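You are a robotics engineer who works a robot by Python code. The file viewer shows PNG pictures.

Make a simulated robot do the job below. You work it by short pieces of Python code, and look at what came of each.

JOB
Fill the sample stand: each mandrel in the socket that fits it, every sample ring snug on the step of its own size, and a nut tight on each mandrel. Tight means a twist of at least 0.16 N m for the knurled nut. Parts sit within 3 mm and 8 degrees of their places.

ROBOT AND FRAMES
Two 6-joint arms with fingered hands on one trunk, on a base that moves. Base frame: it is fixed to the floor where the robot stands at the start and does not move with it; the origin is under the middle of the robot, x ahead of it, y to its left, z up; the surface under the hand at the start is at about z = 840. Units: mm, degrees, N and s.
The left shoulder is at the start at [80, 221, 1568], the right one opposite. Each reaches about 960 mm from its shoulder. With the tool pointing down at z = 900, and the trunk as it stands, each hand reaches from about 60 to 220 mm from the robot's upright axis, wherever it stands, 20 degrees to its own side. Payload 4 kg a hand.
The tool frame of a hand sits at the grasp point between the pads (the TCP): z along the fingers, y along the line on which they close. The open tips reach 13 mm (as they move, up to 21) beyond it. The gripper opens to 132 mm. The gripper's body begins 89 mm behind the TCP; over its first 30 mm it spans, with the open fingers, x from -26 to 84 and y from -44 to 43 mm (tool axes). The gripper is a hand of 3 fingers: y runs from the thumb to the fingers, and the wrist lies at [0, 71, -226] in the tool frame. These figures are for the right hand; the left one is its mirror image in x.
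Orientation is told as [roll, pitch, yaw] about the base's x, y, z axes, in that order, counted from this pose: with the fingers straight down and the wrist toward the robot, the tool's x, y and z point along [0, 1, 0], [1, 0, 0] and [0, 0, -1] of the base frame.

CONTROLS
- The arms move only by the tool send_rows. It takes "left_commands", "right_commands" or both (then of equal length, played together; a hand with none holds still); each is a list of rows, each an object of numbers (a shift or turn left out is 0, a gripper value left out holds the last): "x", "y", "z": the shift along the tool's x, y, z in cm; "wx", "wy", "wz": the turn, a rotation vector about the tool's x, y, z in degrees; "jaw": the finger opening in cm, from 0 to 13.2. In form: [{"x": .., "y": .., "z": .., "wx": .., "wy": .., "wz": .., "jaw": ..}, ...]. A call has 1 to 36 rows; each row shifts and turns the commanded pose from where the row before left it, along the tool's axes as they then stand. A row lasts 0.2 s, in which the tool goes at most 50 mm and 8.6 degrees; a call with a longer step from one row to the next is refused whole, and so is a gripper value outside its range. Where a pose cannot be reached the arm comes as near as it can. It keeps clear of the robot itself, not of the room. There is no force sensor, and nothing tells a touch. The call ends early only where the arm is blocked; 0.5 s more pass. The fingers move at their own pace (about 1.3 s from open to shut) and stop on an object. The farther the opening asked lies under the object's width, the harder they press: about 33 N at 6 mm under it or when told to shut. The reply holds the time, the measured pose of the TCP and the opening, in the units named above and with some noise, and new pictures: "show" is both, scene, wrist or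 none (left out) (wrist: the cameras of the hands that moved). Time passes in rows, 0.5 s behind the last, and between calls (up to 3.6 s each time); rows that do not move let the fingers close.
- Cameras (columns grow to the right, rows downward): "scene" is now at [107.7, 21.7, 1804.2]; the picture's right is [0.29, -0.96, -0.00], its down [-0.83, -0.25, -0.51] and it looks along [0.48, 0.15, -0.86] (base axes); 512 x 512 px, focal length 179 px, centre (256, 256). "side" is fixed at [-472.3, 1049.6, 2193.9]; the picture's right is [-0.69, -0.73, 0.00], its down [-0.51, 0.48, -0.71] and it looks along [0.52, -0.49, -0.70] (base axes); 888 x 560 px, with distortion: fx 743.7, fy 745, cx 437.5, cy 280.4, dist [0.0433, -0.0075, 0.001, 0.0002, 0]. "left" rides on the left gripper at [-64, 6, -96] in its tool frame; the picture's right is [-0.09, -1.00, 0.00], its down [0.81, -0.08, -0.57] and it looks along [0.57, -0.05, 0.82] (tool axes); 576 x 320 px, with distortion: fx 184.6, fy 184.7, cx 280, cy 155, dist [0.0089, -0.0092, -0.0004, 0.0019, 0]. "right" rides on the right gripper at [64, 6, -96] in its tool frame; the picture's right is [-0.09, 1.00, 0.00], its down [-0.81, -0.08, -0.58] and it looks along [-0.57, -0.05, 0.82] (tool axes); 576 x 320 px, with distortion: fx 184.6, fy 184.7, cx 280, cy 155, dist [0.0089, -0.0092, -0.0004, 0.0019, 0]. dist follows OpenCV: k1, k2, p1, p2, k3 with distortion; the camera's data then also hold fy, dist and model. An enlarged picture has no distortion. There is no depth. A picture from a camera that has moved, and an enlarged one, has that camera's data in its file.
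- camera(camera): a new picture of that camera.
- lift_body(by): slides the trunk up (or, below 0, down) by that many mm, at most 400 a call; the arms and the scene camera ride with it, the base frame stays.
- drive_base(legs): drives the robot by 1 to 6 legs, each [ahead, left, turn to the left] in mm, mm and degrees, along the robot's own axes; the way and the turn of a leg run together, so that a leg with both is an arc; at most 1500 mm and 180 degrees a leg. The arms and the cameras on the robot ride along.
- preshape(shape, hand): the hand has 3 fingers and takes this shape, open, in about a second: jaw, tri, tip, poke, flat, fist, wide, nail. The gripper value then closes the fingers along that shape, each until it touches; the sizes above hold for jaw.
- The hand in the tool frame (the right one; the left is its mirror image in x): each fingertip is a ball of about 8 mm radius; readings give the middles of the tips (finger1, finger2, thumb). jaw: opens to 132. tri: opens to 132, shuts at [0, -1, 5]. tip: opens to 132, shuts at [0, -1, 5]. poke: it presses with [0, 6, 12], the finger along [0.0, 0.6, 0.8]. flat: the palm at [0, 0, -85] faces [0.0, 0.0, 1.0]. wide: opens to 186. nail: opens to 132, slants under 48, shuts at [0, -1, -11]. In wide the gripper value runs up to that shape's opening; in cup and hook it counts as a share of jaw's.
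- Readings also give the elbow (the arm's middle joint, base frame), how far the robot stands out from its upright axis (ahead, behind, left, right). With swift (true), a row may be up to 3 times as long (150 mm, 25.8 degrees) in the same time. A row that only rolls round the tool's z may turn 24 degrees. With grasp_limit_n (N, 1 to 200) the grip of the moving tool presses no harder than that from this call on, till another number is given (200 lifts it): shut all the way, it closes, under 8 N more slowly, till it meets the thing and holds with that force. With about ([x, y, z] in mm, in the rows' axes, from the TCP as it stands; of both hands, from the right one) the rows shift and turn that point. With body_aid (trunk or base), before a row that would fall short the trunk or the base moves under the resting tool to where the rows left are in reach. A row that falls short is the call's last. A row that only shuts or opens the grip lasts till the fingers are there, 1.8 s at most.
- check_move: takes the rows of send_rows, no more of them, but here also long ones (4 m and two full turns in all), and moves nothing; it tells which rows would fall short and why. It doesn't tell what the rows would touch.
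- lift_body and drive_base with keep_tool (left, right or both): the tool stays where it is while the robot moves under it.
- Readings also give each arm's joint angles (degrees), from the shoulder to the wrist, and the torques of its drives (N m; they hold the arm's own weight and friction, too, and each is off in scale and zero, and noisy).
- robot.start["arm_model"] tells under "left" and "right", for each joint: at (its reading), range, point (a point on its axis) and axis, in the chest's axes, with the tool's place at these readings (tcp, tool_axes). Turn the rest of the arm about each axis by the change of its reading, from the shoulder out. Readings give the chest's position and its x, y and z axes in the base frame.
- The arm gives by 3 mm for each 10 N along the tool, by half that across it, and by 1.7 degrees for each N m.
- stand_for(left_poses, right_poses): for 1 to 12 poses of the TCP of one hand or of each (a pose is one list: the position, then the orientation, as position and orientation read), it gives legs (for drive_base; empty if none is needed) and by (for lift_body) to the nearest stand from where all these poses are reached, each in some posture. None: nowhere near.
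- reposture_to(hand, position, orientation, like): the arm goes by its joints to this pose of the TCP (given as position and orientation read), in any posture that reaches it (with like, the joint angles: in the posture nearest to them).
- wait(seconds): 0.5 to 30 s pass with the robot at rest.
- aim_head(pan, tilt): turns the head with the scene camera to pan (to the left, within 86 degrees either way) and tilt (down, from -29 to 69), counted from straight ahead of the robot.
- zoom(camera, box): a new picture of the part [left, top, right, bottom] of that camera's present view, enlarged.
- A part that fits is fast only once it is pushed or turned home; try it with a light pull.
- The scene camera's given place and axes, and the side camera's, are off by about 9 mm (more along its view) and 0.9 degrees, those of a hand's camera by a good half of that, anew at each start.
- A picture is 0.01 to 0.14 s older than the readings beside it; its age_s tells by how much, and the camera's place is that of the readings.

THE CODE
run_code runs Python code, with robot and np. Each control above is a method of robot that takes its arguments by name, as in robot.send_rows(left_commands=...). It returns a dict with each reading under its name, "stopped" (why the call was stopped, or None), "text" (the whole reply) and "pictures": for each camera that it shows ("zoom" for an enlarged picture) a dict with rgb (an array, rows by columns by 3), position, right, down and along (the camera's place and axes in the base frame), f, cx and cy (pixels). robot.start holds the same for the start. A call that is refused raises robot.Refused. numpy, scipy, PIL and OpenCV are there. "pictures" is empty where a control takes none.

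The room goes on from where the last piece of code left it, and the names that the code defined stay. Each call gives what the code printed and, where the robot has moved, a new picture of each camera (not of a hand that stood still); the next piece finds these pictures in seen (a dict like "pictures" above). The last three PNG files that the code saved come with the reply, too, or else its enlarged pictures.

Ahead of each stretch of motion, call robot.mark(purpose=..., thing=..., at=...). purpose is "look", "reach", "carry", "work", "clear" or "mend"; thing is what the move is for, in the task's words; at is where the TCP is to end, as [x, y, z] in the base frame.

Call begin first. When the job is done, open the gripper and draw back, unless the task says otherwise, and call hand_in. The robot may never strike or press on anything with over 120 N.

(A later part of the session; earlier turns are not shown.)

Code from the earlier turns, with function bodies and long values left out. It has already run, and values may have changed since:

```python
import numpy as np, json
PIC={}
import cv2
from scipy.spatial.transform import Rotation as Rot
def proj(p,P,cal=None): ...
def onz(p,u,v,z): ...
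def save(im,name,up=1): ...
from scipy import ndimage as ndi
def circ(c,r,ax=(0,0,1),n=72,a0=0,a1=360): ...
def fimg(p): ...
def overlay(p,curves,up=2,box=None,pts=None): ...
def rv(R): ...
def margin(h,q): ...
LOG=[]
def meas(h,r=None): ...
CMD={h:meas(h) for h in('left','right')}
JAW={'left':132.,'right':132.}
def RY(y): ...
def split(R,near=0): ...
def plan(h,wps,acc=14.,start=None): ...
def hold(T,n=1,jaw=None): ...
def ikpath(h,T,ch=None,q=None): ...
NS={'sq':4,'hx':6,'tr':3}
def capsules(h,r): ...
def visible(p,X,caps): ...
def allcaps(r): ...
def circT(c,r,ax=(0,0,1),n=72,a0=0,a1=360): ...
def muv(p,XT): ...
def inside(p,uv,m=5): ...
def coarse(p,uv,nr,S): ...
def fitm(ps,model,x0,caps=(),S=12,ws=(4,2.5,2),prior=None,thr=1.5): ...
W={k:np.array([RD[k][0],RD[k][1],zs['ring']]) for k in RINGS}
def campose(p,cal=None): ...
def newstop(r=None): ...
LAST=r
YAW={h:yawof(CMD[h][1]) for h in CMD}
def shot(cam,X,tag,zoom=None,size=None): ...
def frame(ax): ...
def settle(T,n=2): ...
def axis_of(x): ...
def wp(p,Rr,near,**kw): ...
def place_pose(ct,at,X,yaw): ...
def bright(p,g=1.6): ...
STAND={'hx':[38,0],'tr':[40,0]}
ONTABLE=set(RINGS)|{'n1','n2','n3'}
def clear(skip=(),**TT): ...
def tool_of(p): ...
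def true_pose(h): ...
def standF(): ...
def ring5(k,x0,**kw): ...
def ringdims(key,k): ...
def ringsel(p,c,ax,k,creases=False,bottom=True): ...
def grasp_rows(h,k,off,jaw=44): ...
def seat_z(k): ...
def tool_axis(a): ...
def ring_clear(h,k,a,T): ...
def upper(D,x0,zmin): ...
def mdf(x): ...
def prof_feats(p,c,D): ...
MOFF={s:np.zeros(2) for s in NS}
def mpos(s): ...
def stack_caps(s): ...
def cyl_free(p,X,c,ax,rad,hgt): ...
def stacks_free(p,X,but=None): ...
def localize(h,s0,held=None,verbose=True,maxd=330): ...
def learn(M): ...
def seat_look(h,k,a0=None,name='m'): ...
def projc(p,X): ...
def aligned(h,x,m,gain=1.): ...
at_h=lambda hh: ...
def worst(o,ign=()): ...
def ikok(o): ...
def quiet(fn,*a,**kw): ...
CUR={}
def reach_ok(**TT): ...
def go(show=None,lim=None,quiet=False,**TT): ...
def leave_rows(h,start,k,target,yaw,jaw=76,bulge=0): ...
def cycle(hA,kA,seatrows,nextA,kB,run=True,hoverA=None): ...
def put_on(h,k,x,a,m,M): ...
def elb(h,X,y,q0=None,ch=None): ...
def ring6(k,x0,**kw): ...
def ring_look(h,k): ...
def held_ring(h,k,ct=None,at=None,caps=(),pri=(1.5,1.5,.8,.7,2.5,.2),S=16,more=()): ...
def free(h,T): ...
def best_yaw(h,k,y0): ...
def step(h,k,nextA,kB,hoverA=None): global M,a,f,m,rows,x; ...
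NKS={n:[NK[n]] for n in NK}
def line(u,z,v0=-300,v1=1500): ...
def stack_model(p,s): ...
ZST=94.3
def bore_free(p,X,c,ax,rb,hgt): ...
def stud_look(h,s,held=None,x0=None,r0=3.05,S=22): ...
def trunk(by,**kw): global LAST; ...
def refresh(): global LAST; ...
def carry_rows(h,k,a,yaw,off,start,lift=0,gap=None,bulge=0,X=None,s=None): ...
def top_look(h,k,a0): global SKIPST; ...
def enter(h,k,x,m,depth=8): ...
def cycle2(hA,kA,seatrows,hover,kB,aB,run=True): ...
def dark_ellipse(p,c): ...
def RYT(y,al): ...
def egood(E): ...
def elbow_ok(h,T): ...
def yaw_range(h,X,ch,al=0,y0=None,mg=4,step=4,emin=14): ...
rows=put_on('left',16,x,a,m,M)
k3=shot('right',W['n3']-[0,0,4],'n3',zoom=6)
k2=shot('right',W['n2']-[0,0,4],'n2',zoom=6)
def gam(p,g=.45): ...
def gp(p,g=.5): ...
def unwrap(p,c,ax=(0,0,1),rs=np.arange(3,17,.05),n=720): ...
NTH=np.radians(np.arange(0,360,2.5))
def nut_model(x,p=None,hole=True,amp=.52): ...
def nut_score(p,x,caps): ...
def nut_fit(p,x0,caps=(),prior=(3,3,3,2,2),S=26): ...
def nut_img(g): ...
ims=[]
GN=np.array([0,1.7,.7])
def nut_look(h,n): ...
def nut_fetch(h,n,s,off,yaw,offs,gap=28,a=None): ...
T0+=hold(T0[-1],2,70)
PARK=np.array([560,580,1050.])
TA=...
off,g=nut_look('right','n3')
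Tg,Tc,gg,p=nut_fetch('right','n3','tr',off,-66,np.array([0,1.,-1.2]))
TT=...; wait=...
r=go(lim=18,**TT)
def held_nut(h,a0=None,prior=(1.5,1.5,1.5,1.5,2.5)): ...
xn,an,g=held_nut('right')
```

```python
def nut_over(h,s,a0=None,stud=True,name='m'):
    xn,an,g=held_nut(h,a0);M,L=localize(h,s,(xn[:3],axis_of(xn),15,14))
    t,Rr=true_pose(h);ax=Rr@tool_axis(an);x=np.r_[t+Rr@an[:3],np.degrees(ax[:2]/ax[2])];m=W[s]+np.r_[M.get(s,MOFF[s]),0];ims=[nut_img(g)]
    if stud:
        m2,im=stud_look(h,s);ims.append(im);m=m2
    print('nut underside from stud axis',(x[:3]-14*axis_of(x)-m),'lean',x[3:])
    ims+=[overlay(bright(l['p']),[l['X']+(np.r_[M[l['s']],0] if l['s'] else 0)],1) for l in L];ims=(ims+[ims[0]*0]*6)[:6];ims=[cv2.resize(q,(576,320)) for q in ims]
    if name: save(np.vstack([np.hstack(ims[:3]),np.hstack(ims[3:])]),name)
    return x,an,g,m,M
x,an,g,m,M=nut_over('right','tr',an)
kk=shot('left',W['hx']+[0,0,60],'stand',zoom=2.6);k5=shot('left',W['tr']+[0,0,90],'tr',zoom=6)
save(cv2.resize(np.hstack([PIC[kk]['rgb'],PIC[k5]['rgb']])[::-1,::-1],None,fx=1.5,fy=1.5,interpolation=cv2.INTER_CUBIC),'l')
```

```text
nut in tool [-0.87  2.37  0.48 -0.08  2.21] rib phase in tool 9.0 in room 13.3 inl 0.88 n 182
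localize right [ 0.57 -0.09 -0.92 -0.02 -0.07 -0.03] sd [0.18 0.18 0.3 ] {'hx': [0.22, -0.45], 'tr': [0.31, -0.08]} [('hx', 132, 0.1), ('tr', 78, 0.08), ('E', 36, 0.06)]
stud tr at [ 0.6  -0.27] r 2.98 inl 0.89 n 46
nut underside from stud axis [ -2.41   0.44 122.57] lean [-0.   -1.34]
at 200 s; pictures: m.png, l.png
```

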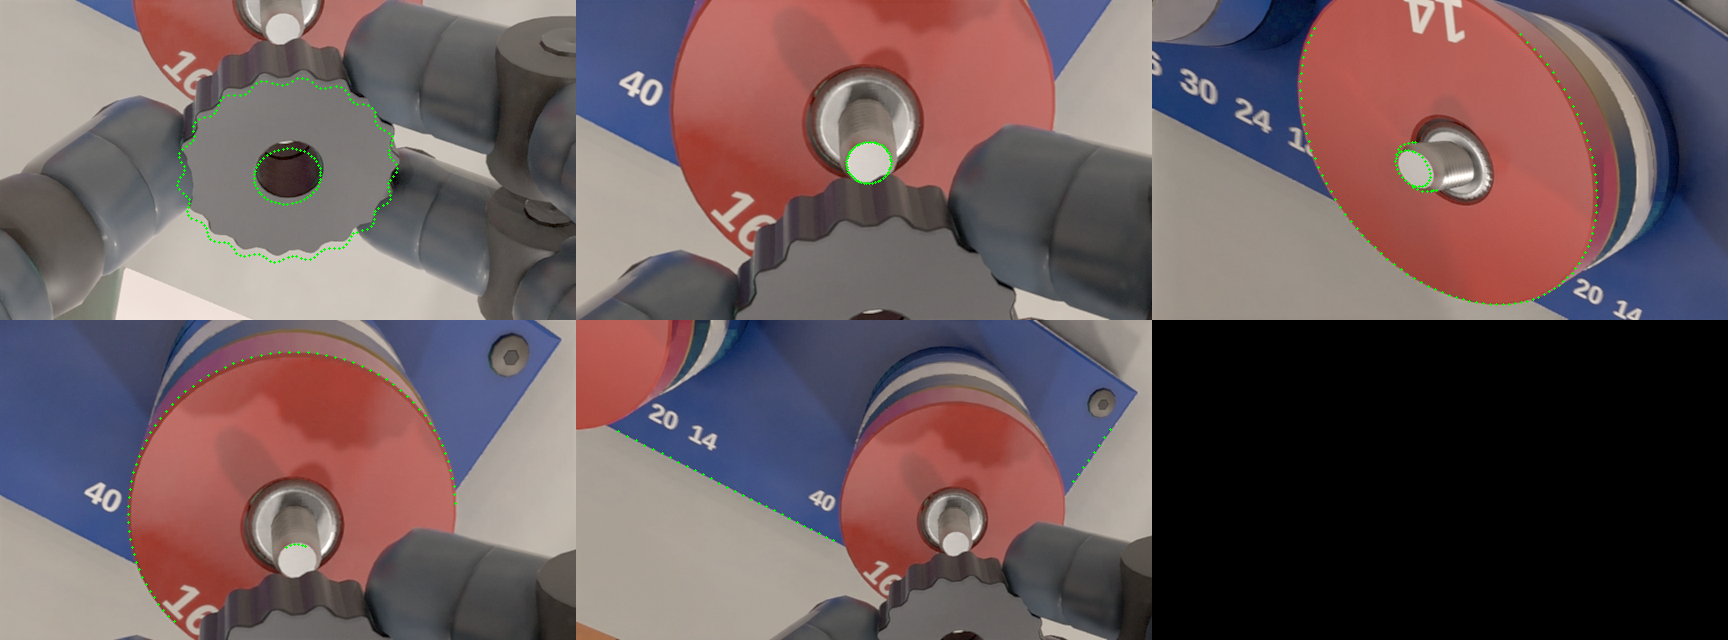

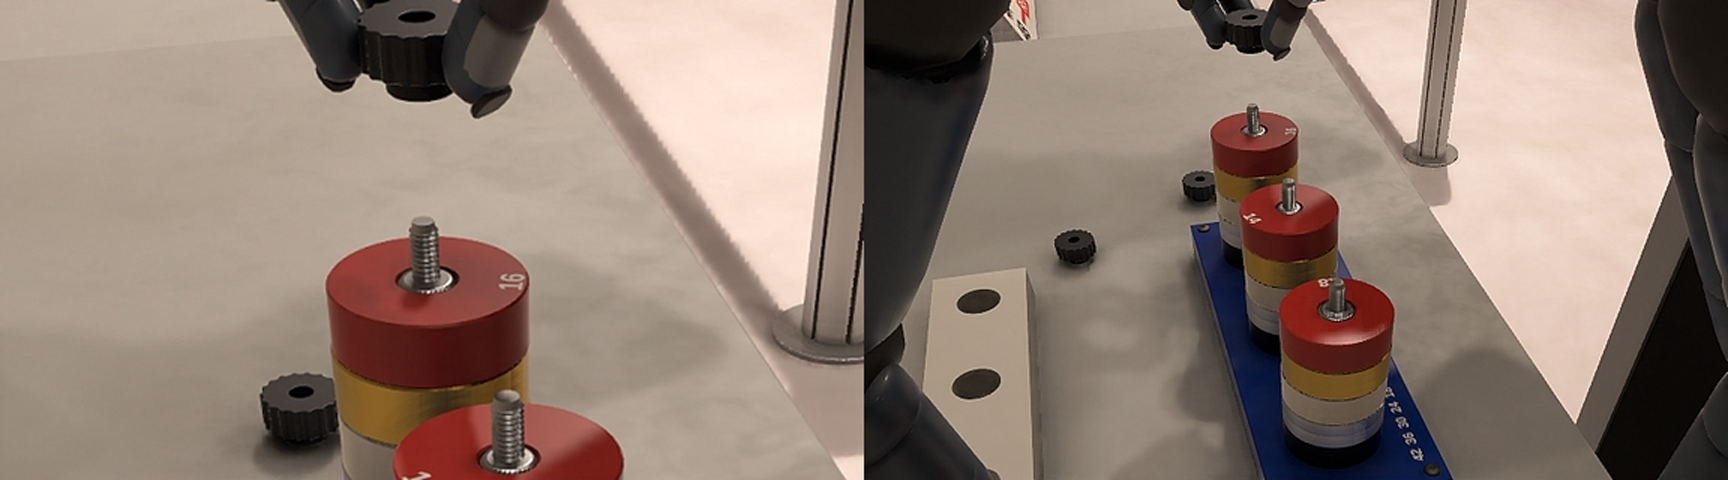

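```python
def nut_over(h,s,a0=None,stud=True,name='m',side=True):
    xn,an,g=held_nut(h,a0);ims=[nut_img(g)];M,L=localize(h,s,(xn[:3],axis_of(xn),15,14))
    t,Rr=true_pose(h);ax=Rr@tool_axis(an);x=np.r_[t+Rr@an[:3],np.degrees(ax[:2]/ax[2])];m=W[s]+np.r_[M.get(s,MOFF[s]),0]
    if stud:
        m2,im=stud_look(h,s);ims.append(im);m=m2
    print('nut underside from stud axis',(x[:3]-14*axis_of(x)-m),'lean',x[3:])
    if side: ims.append(gam(PIC[shot('left',W[s]+[0,0,92],'side',zoom=6)],.7)[::-1,::-1])
    ims+=[overlay(bright(l['p']),[l['X']+(np.r_[M[l['s']],0] if l['s'] else 0)],1) for l in L];ims=(ims+[ims[0]*0]*6)[:6];ims=[cv2.resize(q,(576,320)) for q in ims]
    if name: save(np.vstack([np.hstack(ims[:3]),np.hstack(ims[3:])]),name)
    return x,an,g,m,M
def nut_down(h,s,x,m,hs):
    p1,R1,zb=aligned(h,x,m);zb+=1-W[s][2];H=lambda hh:(p1+[0,0,hh-zb],R1,None)
    CUR.update(H=H,s=s,m=m.copy());robot.mark(purpose='carry',thing='knurled nut',at=H(hs[-1])[0].tolist())
    r=go(**{h:[H(q) for q in hs]});newstop();return r
TQ0=LAST['right_joint torques']
r=nut_down('right','tr',x,m,[118,110,103,98.5,96,94,92,90.3])
print(TQ0,r['right_joint torques'],r['right_fingertips'])
x,an,g,m_,M=nut_over('right','tr',an,stud=False)
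```

```text
t 202.2 right [406.2 162.1 967.8] off [-3.22  1.12 -1.26] [ 0.02 -0.48  0.2 ] w 23.4
[0.49, 5.93, -0.3, 6.59, 0.25, -0.03, -0.19] [0.28, 6.44, -0.02, 6.69, 0.18, 0.06, -0.23] [[12.7, 18.2, 5.4], [-12.2, 17.7, 5.4], [0.3, -18.5, 3.0]]
nut in tool [-0.62  1.87  0.34 -0.32  1.56] rib phase in tool 8.9 in room 13.0 inl 0.91 n 179
localize right [ 0.58  0.08  0.29 -0.02 -0.    0.08] sd [0.17 0.15 0.22] {'hx': [0.28, -0.48], 'tr': [0.19, -0.01]} [('hx', 123, 0.06), ('tr', 50, 0.03), ('E', 25, 0.05), ('E', 10, 0.04)]
nut underside from stud axis [-0.09 -0.38 89.58] lean [-0.52  0.65]
at 202 s; pictures: scene, right, side, m.png
```

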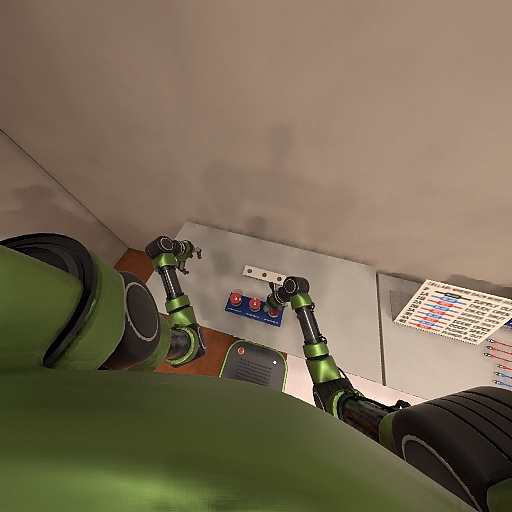

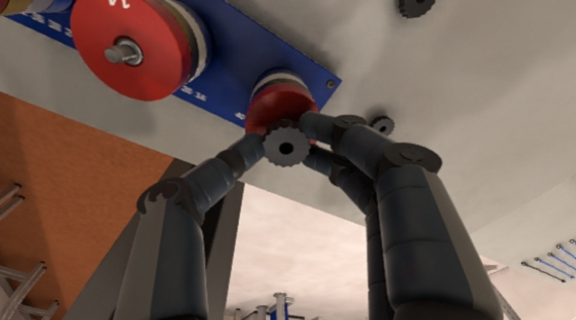

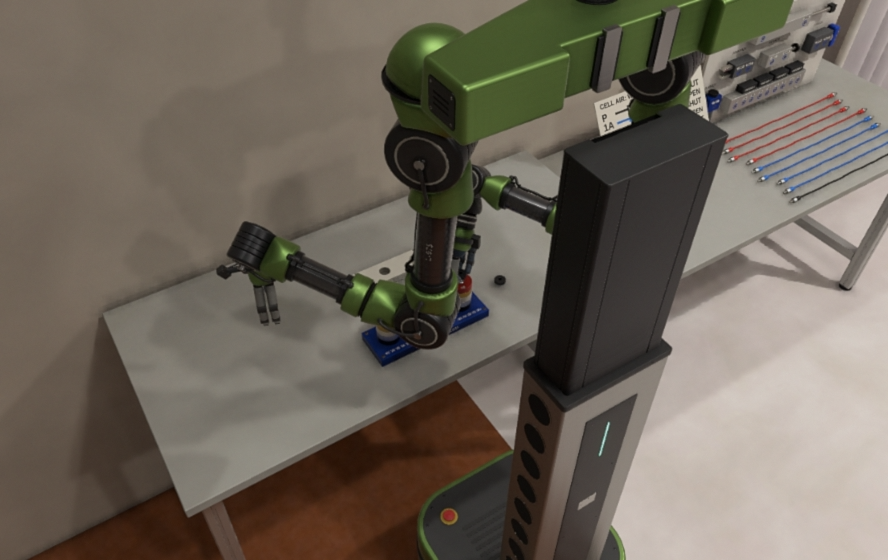

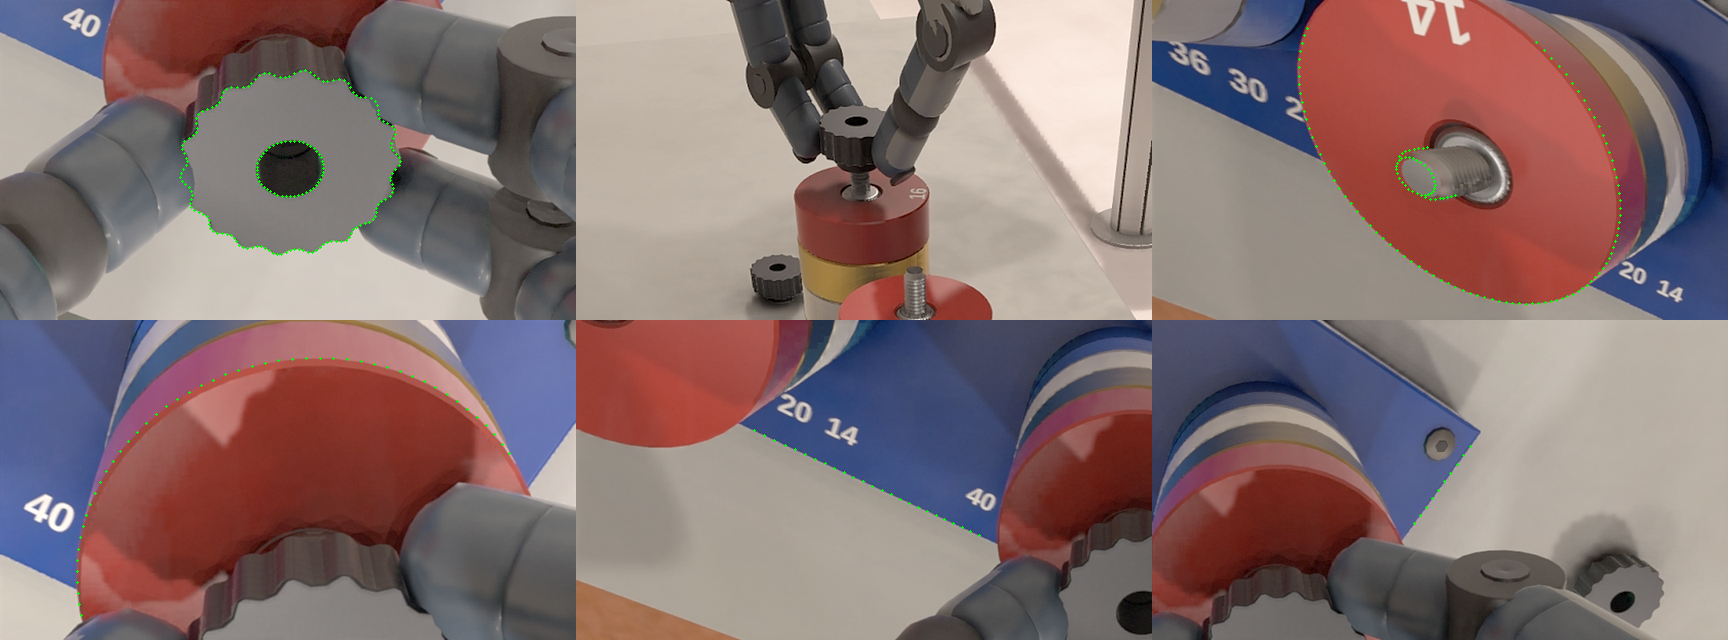

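```python
H=CUR['H'];r=go(right=[H(88.6),H(86.6)]);newstop()
print(r['right_joint torques'],r['right_fingertips'])
x,an,g,m_,M=nut_over('right','tr',an,stud=False)
```

```text
t 202.9 right [406.7 162.2 963.6] off [-2.72  1.22 -1.76] [ 0.02 -0.48  0.2 ] w 23.4
[0.24, 6.84, -0.31, 6.77, 0.15, 0.12, -0.27] [[12.7, 18.2, 5.4], [-12.1, 18.7, 3.6], [0.3, -18.5, 3.0]]
nut in tool [-0.67  1.75  0.36 -0.27  1.15] rib phase in tool 9.1 in room 13.3 inl 0.85 n 181
localize right [ 0.53  0.23  0.41  0.   -0.03  0.02] sd [0.17 0.15 0.21] {'hx': [0.29, -0.52], 'tr': [0.24, -0.01]} [('hx', 120, 0.06), ('tr', 47, 0.03), ('E', 25, 0.04), ('E', 10, 0.02)]
nut underside from stud axis [-0.1  -0.52 86.16] lean [-0.61  1.06]
at 203 s; pictures: scene, right, side, m.png
```

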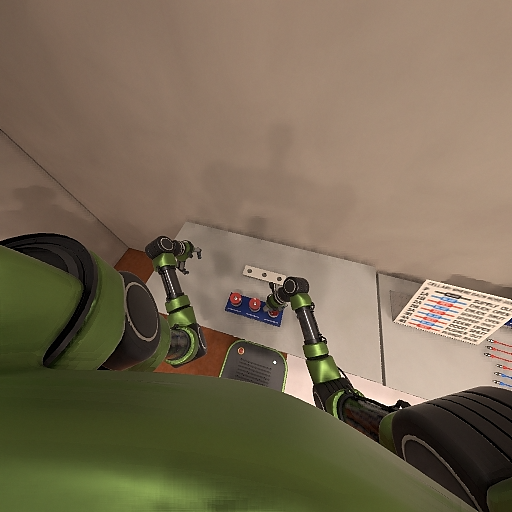

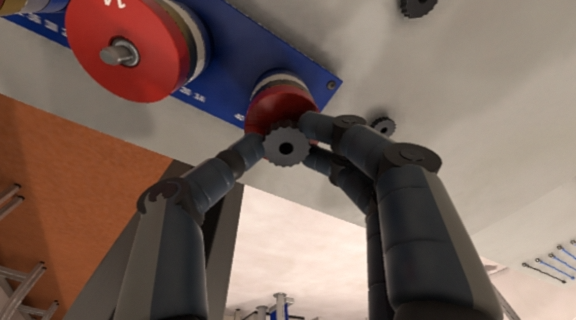

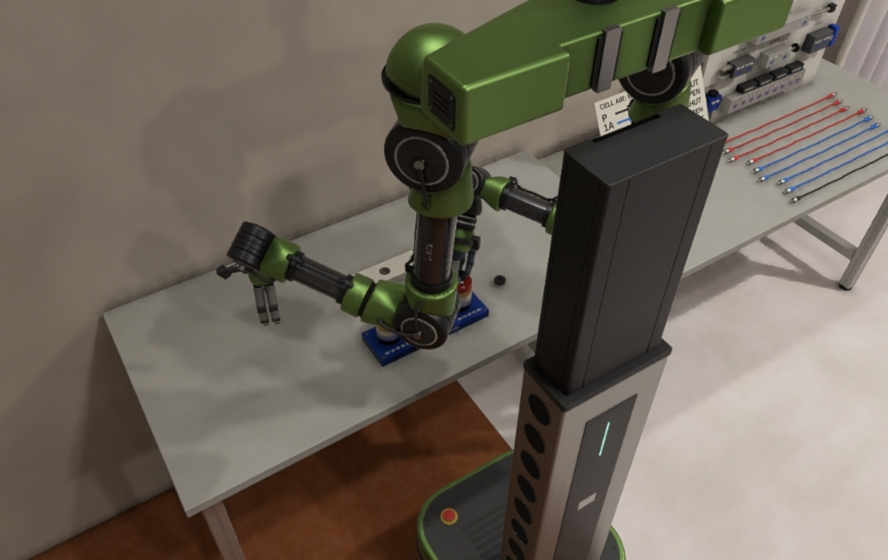

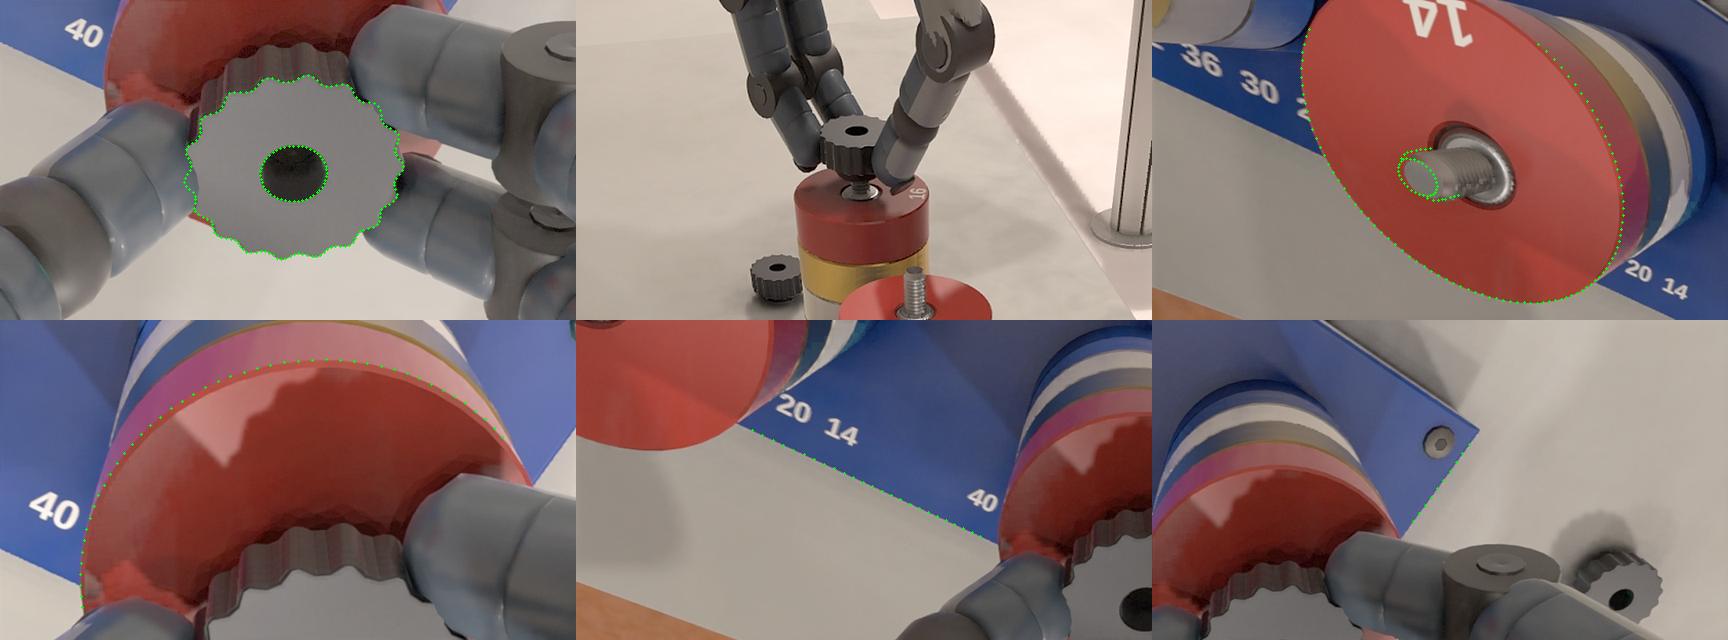

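```python
r=go(right=[H(84.2),H(82.4),H(81.3)]);newstop()
print(r['right_joint torques'],r['right_fingertips'])
x,an,g,m_,M=nut_over('right','tr',an,stud=False)
```

```text
t 203.6 right [407.2 162.7 963. ] off [-2.22  1.72  2.94] [ 0.15 -0.53  0.21] w 23.4
[0.89, 5.34, 0.05, 4.36, -0.25, 0.38, -0.38] [[12.7, 18.2, 5.4], [-12.1, 18.7, 3.6], [0.3, -18.5, 3.0]]
nut in tool [-1.13  1.98 -0.17 -0.18  1.95] rib phase in tool 9.2 in room 13.4 inl 0.89 n 189
localize right [ 0.57 -0.21 -0.35 -0.02  0.03  0.04] sd [0.17 0.15 0.22] {'hx': [0.27, -0.36], 'tr': [0.3, 0.01]} [('hx', 132, 0.13), ('tr', 45, 0.03), ('E', 25, 0.04), ('E', 9, 0.07)]
nut underside from stud axis [-0.54 -0.67 84.77] lean [-0.32  0.23]
at 204 s; pictures: scene, side, m.png
```

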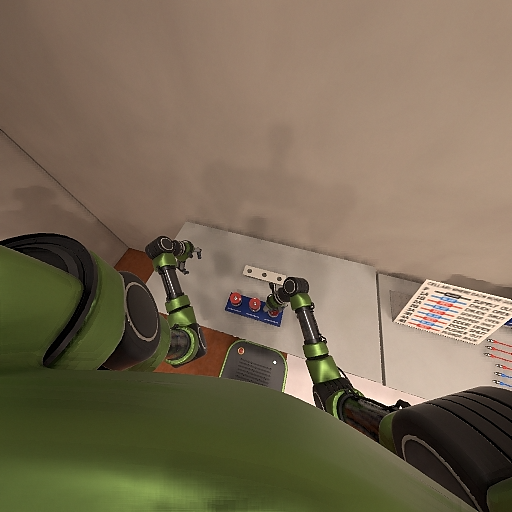

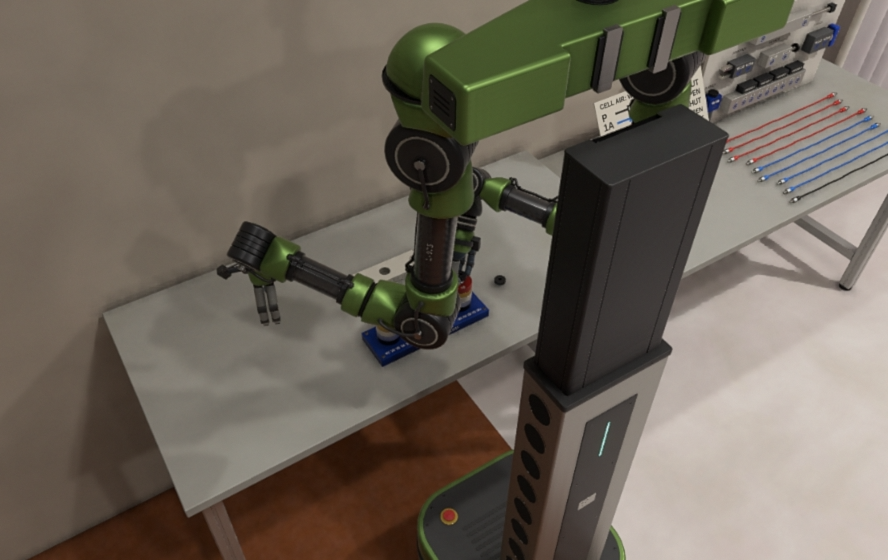

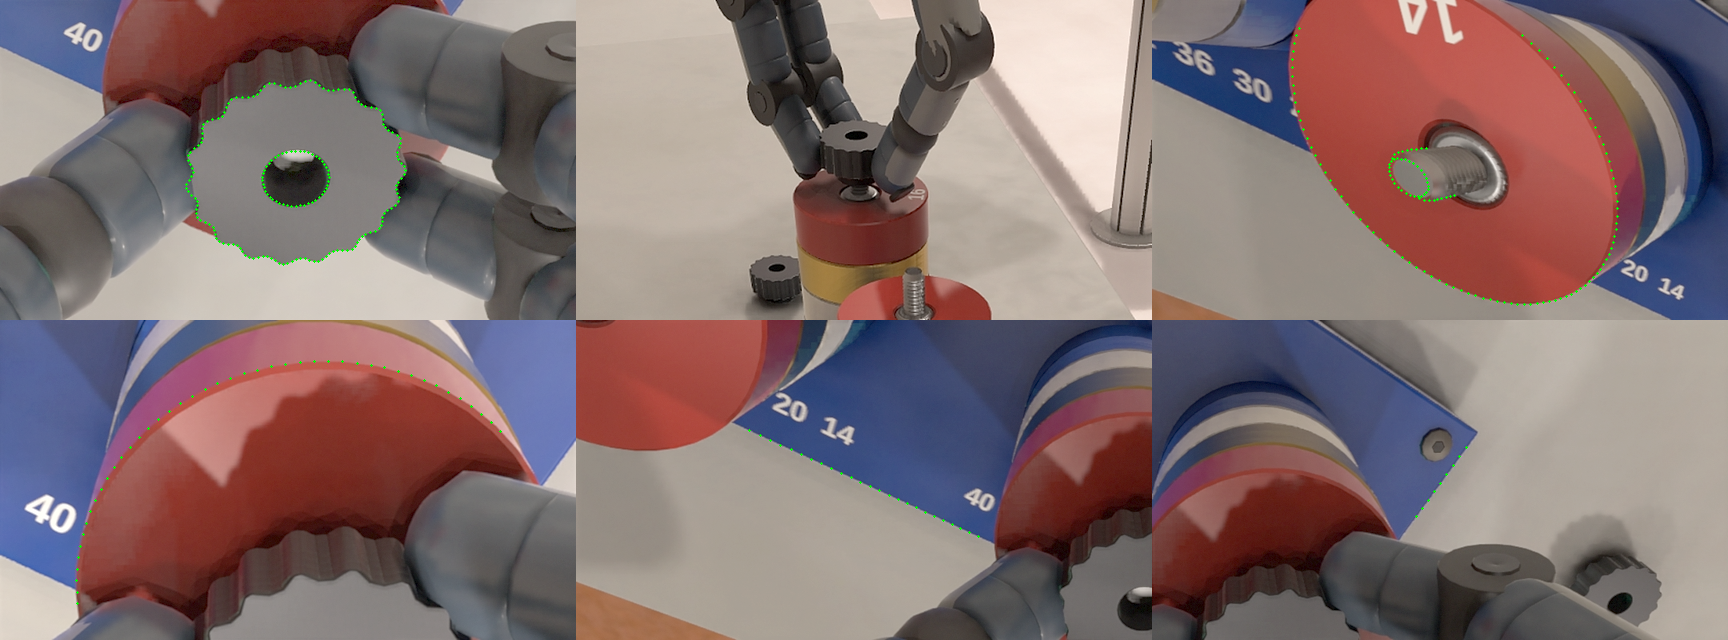

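```python
def Rz(d): return cv2.Rodrigues(np.radians([0,0,d]))[0]
def about_rows(p,Rr,c,angs,dz=None):
    dz=np.zeros(len(angs)) if dz is None else dz
    return [(c+Rz(t)@(p-c)+[0,0,z],Rz(t)@Rr,None) for t,z in zip(angs,dz)]
p,Rr=CMD['right'];c=p+Rr@np.r_[-.7,1.9,.3]
angs=-np.cumsum([4,7.5,8.4,8.4,8.4,8.4,8.4,8.4,7.6,4.5]);T=about_rows(p,Rr,c,angs,np.r_[.6,1.2,1.3,np.linspace(1.3,1.0,7)])
Q,E=ikpath('right',T);print(angs[-1],E.max(),min(margin('right',q) for q in Q),elbow_ok('right',T));o=clear([('right','tr')],right=T)
robot.mark(purpose='work',thing='knurled nut',at=T[-1][0].tolist())
r=go(right=T);newstop();print(r['right_joint torques'],r['right_fingertips'],r['right joints allow a turn about the tool\'s z of'])
x,an,g,m_,M=nut_over('right','tr',an,stud=False)
```

```text
-73.99999999999999 0.01664518185000738 12.863815821654867 True
10 rows {'right ik': (np.float64(0.0), np.float64(12.9)), 'r-hx': (40.8, 4)}
t 206.2 right [408.1 160.8 962. ] off [-3.37  1.16  0.94] [-0.06 -0.47  0.4 ] w 23.3
[0.98, 1.95, 0.02, 5.5, -0.62, 0.55, -0.25] [[12.7, 18.2, 5.4], [-12.1, 18.7, 3.6], [0.3, -18.5, 3.0]] [0.0, -100.0]
nut in tool [-1.01  2.02 -0.31 -0.15  1.82] rib phase in tool 10.4 in room 0.7 inl 0.84 n 187
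localize right [ 0.09 -0.86 -0.62  0.01 -0.02  0.09] sd [0.16 0.24 0.29] {'hx': [0.21, -0.44], 'tr': [0.36, -0.07]} [('hx', 32, 0.03), ('tr', 46, 0.05), ('E', 19, 0.09), ('E', 5, 0.14)]
nut underside from stud axis [-0.44  0.47 84.52] lean [0.09 0.03]
at 206 s; pictures: scene, right, side, m.png
```

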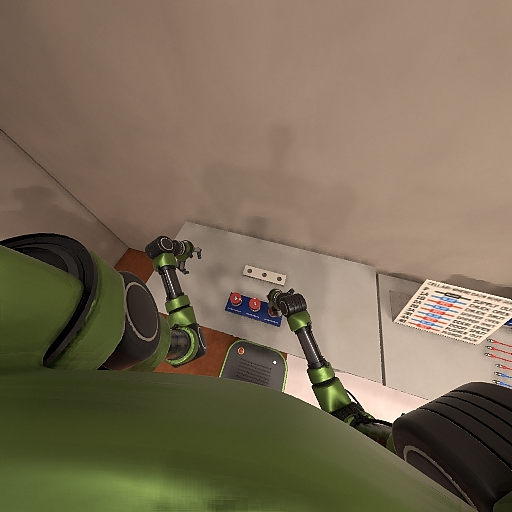

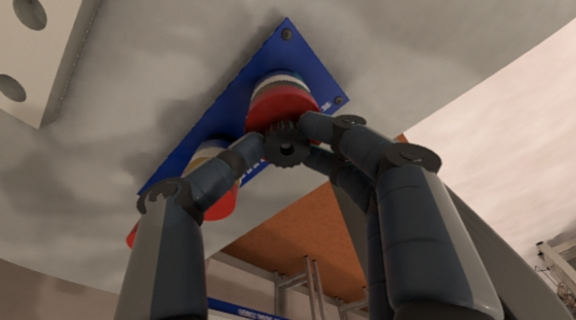

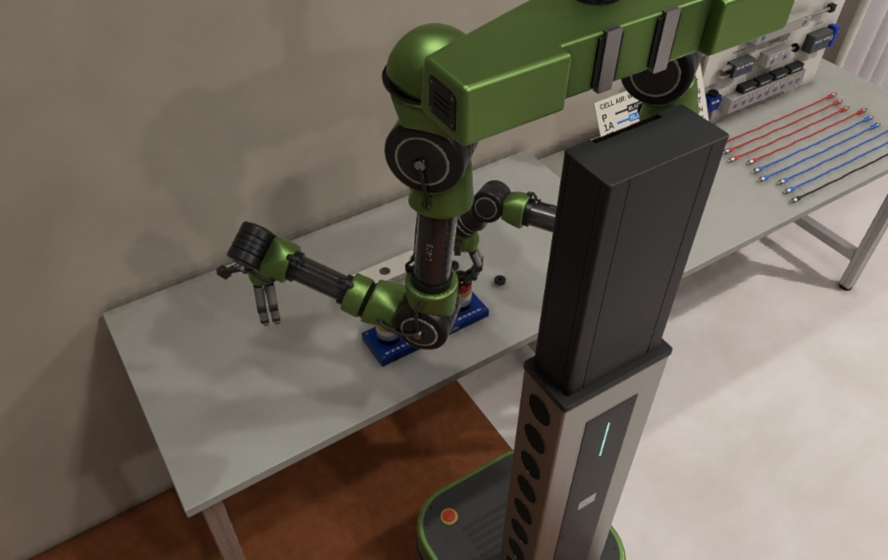

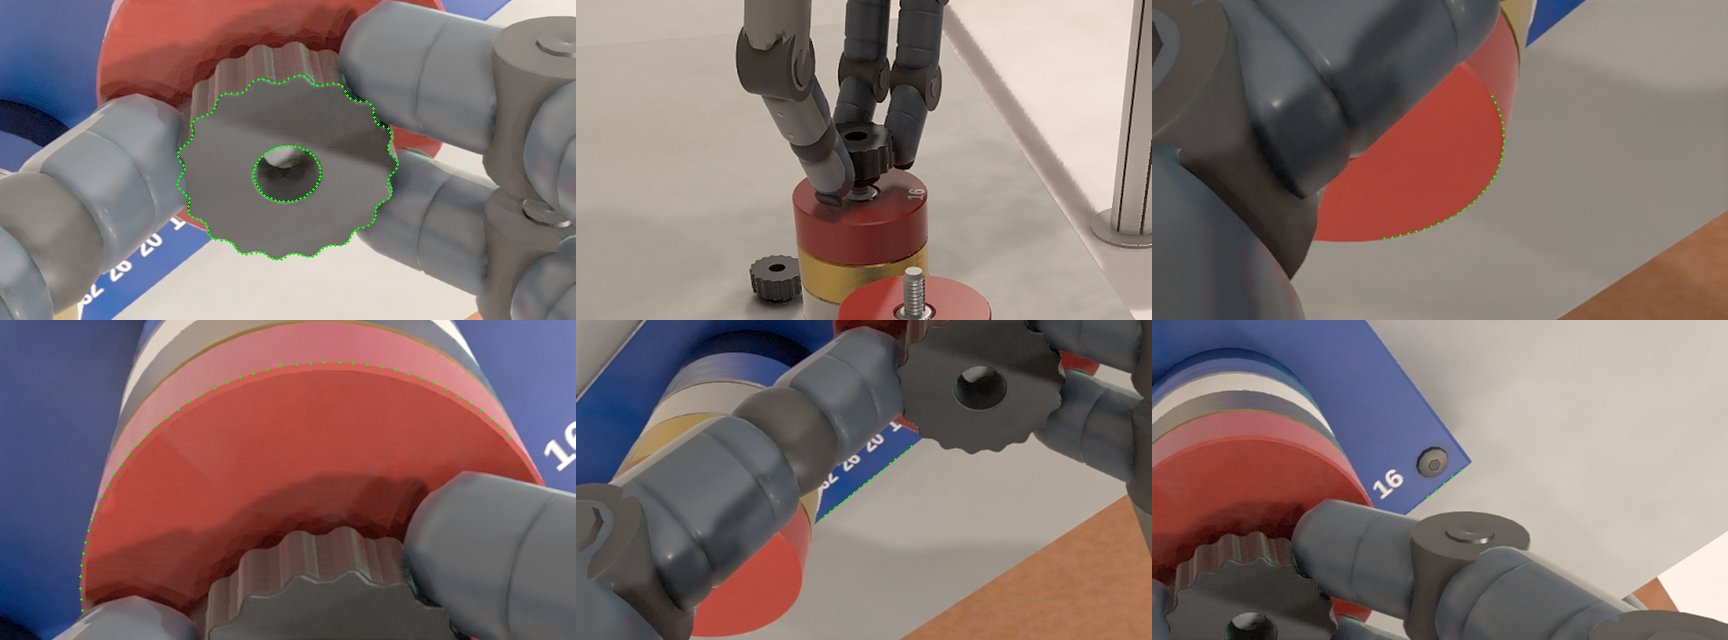

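```python
def go_about(h,T,ab,lim=None):
    global LAST
    ok,tx=reach_ok(**{h:T});assert ok,tx
    p,Rr=CMD[h];rows=[];y=YAW[h]
    for q,Q,j in T:
        s=Rr.T@(q+Q@ab-p-Rr@ab)/10;w=Rot.from_matrix(Rr.T@Q).as_rotvec(degrees=True)
        r={k:round(float(v),5) for k,v in zip(['x','y','z','wx','wy','wz'],np.r_[s,w]) if abs(v)>2e-5}
        if j is not None:r['jaw']=j/10
        rows.append(r or {'x':0});p,Rr=q,Q
    kw={h+'_commands':rows,'about':[float(v) for v in ab]}
    if lim:kw['grasp_limit_n']=lim
    r=robot.send_rows(**kw);LAST=r;LOG.append(r);CMD[h]=(p.copy(),Rr.copy());YAW[h]=split(Rr,y)[0]
    for _,_,j in T:
        if j is not None:JAW[h]=j
    newstop();pm,Rm=meas(h);print('t',r['t'],pm,'off',pm-p,np.degrees(rv(Rm@Rr.T)),'w',r[h+'_gripper_width'],'tq',r[h+'_joint torques'])
    if r['stopped'] or 'out of reach' in r['text']: print(r['text']);raise RuntimeError('fell short')
    return r
AB=np.array([-.4,1.9,0.]);TILT=cv2.Rodrigues(np.radians([0,.45,0]))[0]
def spose(c,y): Rr=TILT@RY(y);return (c-Rr@AB,Rr,None)
def strokes(h,c,yhi,ylo,n,shut=18,wide=37,turn=None):
    """c: commanded place of the turning point; starts gripped at the clockwise end"""
    p,Rr=CMD[h];y=split(Rr,YAW[h])[0];T=[(p,Rr,wide)];y+=7.5;T.append(spose(c,y))
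    for i in range(n):
        if i: T.append(spose(c,y)[:2]+(wide,))
        k=int(np.ceil((yhi-y)/23.9));T+=[spose(c,y+(yhi-y)*(j+1)/k) for j in range(k)];T.append(spose(c,yhi)[:2]+(shut,))
        k=turn or int(np.ceil((yhi-ylo)/20));T+=[spose(c,yhi+(ylo-yhi)*(j+1)/k) for j in range(k)];y=ylo
    return T
def stud_depth(g,d0):
    p=g['p'];x=g['x'];ax=axis_of(x);best=None;f_=cv2.GaussianBlur(fimg(p),(0,0),.8).mean(2);out=[]
    for d in np.arange(-1.5,7,.05):
        X,T=circT(x[:3]-d*ax,2.95,ax,n=60);ok=bore_free(p,X,x[:3],ax,4.1,0) if d>0 else np.ones(60,bool)
        if ok.sum()<12: continue
        uv,nr=muv(p,(X,T));c=proj(p,(x[:3]-d*ax)[None])[0];nr*=np.sign(((uv-c)*nr).sum(1))[:,None];s=lambda e:ndi.map_coordinates(f_,[(uv+e*nr)[:,1],(uv+e*nr)[:,0]],order=1)
        out.append((np.mean(np.clip(s(-1.5)-s(1.5),-40,40)[ok]),d))
    return max(out)
print('stud below nut top',stud_depth(g,4))
OFFN=np.array([-2.5,1.6,-1.2]);mt=CUR['m']
cc=lambda zb:np.r_[mt[:2],W[CUR['s']][2]+zb+14+.7]-OFFN
T=strokes('right',cc(84.3),-50,-141,1);Q,E=ikpath('right',T);print(len(T),min(margin('right',q) for q in Q),cc(84.3),CMD['right'][0]+CMD['right'][1]@AB);o=clear([('right','tr')],right=T)
r=go_about('right',T,AB)
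x,an,g,m_,M=nut_over('right','tr',an,stud=False);print('stud below nut top',stud_depth(g,4))
```

```text
stud below nut top (np.float32(2.8626606), np.float64(6.950000000000008))
12 6.8107726757019975 [410.36 158.68 963.42] [409.76 158.72 961.14]
12 rows {'right ik': (np.float64(0.0), np.float64(6.8)), 'r-hx': (38.0, 3)}
t 211.3 [409.1 160.3 961.2] off [-2.98  0.74 -2.2 ] [ 0.16 -0.32 -0.  ] w 23.4 tq [0.26, 3.72, -0.16, 8.5, -0.3, 1.04, -0.2]
nut in tool [-1.79  1.88 -0.91 -0.38  0.6 ] rib phase in tool 1.0 in room 10.1 inl 0.85 n 187
localize right [ 0.96 -0.06 -0.33  0.07  0.   -0.03] sd [0.16 0.24 0.28] {'hx': [0.25, -0.45], 'tr': [0.33, -0.11]} [('hx', 38, 0.03), ('tr', 45, 0.05), ('E', 19, 0.1), ('E', 7, 0.18)]
nut underside from stud axis [-0.11  0.6  84.26] lean [-0.61 -0.18]
stud below nut top (np.float32(21.660898), np.float64(6.950000000000008))
at 211 s; pictures: scene, side, m.png
```

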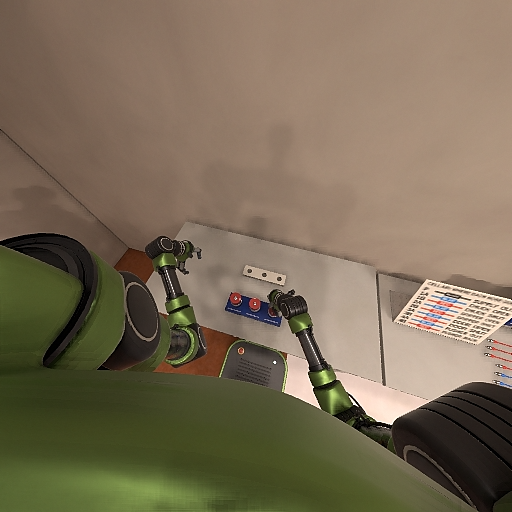

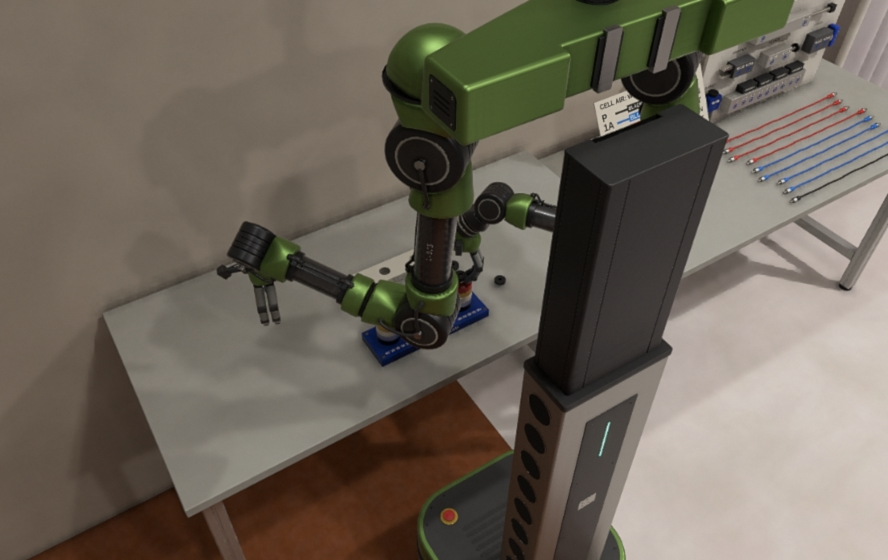

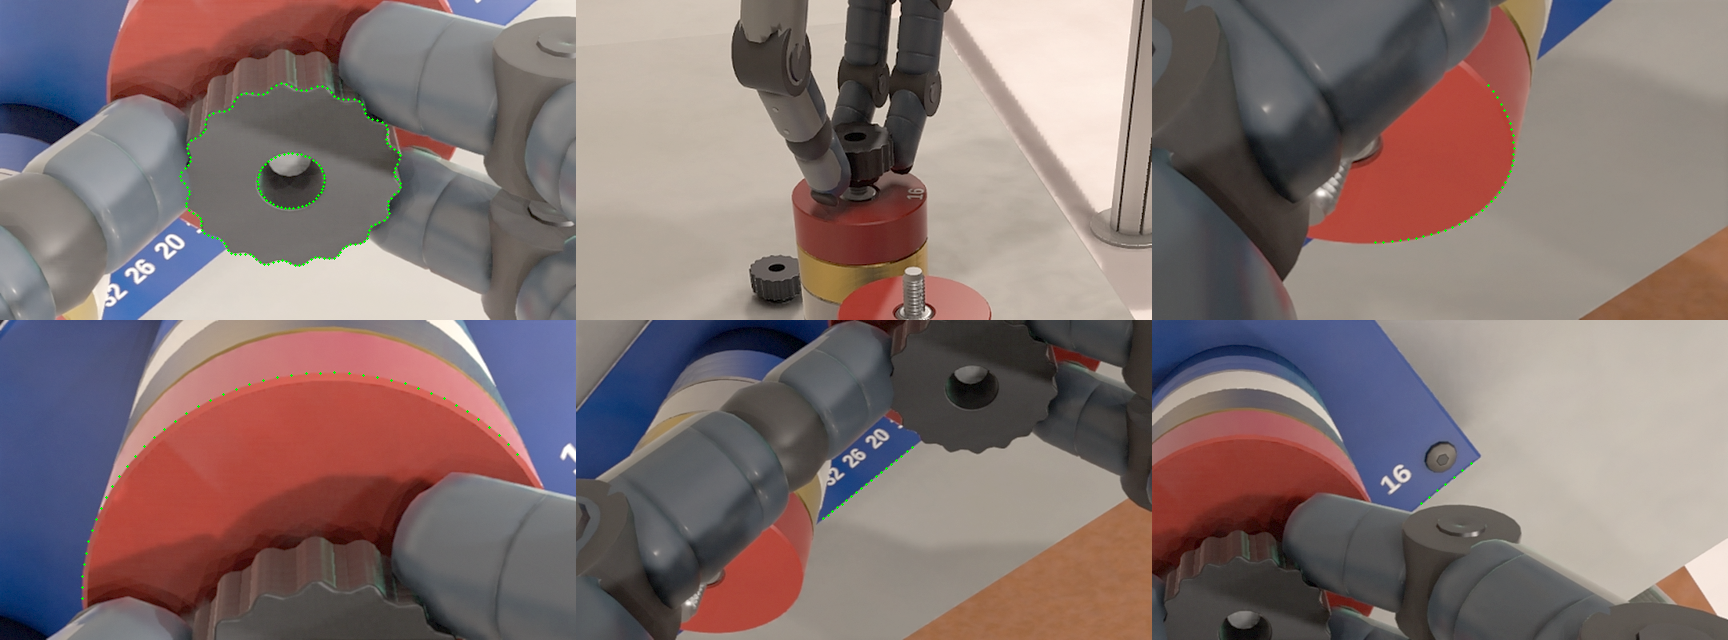

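```python
def hole_img(h,x):
    p=PIC[shot(h,x[:3],'hole',zoom=6)];c=proj(p,x[None,:3])[0].astype(int);im=gam(p,.5)
    o=overlay(dict(p,rgb=im),[circ(x[:3],4.52,n=24),circ(np.r_[x[:2],W[CUR['s']][2]+ZST],2.95,n=24)],4,box=(c[0]-70,c[1]-60,c[0]+70,c[1]+60));return o
def side_img(s,half=(70,60)):
    p=PIC[shot('left',W[s]+[0,0,88],'side',zoom=6)];c=proj(p,(W[s]+[0,0,88])[None])[0].astype(int)
    return cv2.resize(gam(p,.6)[c[1]-half[1]:c[1]+half[1],c[0]-half[0]:c[0]+half[0]][::-1,::-1],None,fx=4,fy=4,interpolation=cv2.INTER_CUBIC)
save(np.hstack([hole_img('right',x),side_img('tr')]),'h')
```

```text
at 211 s; pictures: h.png
```

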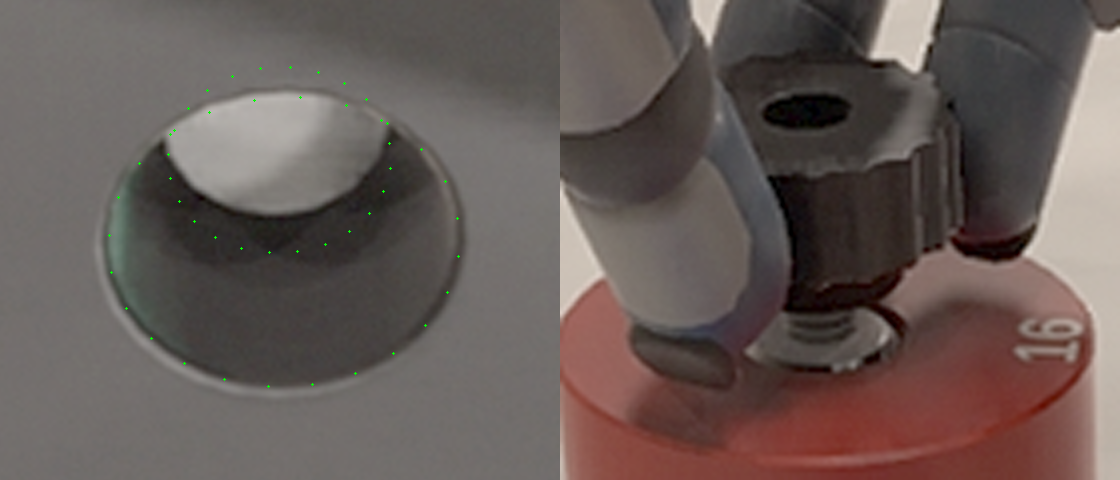

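```python
def side_height(s,z0,show=True):
    p=gp(PIC[shot('left',W[s]+[0,0,88],'side',zoom=6)],.6);o,Rc=campose(p);c=mpos(s)+[0,0,79.1];d=(o-c)*[1,1,0];d/=np.linalg.norm(d);e=np.cross([0,0,1],d)
    a0=np.degrees(np.arctan2(d[1],d[0]))
    md=lambda x,p:circT(c+x[0]*e+[0,0,x[1]],27.7,n=90)
    g1=fitm(p,md,[0,0],capsules('right',LAST),S=10,prior=np.array([5,5]));c1=c+g1['x'][0]*e+[0,0,g1['x'][1]]
    md2=lambda x,p:circT(c1+x[0]*e+[0,0,x[1]],4.52,n=40)
    g2=fitm(p,md2,[0,z0-79.1],(),S=9,prior=np.array([5,5]));x=g2['x']
    cc_=proj(p,(W[s]+[0,0,88])[None])[0].astype(int)
    im=overlay(p,[md(g1['x'],p)[0],md2(x,p)[0],circ(c1+[0,0,1],7.3,n=30),circ(c1+[0,0,x[1]-14]+x[0]*e,8,n=30),circ(c1+[0,0,x[1]-10]+x[0]*e,15,n=50)],4,box=(cc_[0]-80,cc_[1]-60,cc_[0]+80,cc_[1]+60))[::-1,::-1]
    print('side view: nut top',(79.1+x[1]).round(2),'sideways',x[0].round(2),'inl',g1['inl'].round(2),g2['inl'].round(2));return 79.1+x[1],im
z,im=side_height('tr',99);save(cv2.resize(im,None,fx=1.6,fy=1.6),'h')
```

```text
side view: nut top 99.74 sideways -0.28 inl 0.9 0.98
at 211 s; pictures: h.png
```

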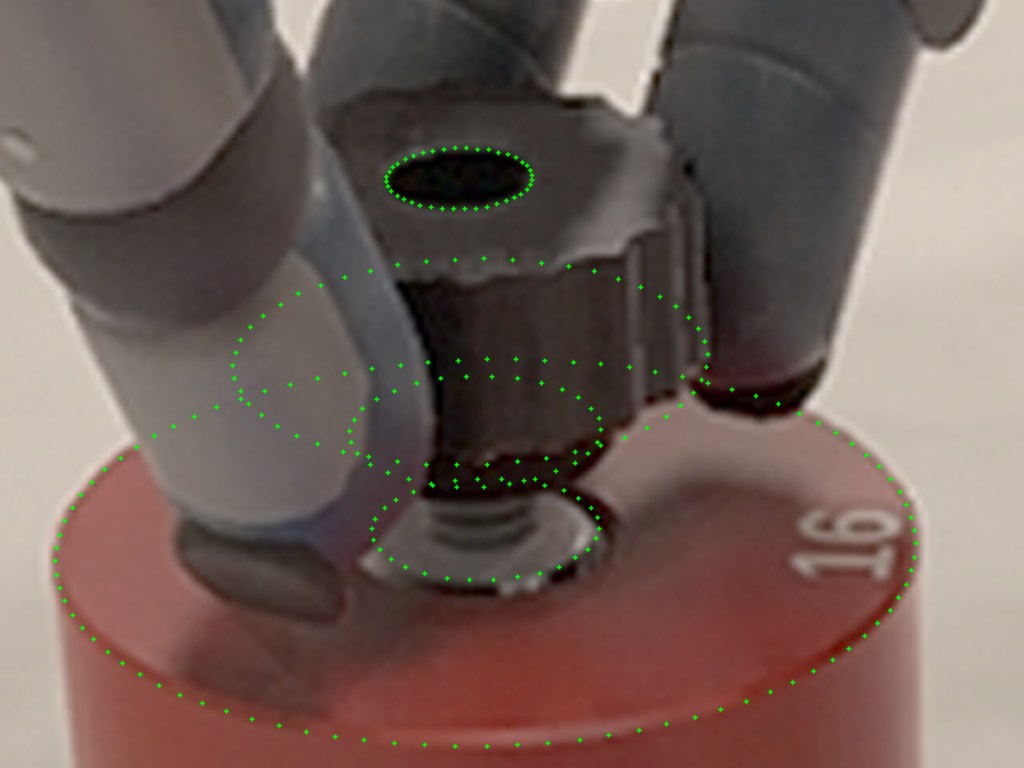

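```python
OFFN=np.array([-2.3,1.5,-2.0]);HIST=[(165,z)]
def nut_state(h,s,z0):
    global an
    xn,an,g=held_nut(h,an);z,im=side_height(s,z0);save(np.hstack([cv2.resize(nut_img(g),(864,480)),cv2.resize(im,(640,480))]),'h');return xn,z,g
T=strokes('right',cc(83.7),-50,-141,3);print(len(T))
robot.mark(purpose='work',thing='knurled nut',at=T[-1][0].tolist())
r=go_about('right',T,AB);xn,z,g=nut_state('right','tr',z-1);HIST.append((165+273,z))
```

```text
34
t 224.4 [408.6 160.6 961.4] off [-3.28  0.94 -2.2 ] [-0.12 -0.3   0.5 ] w 24.0 tq [-0.26, 4.15, -0.42, 7.66, -0.13, 0.94, -0.16]
nut in tool [-1.26  2.34 -0.35 -0.98  0.06] rib phase in tool 12.4 in room 1.9 inl 0.77 n 182
side view: nut top 98.65 sideways -0.18 inl 0.88 1.0
at 224 s; pictures: scene, side, h.png
```

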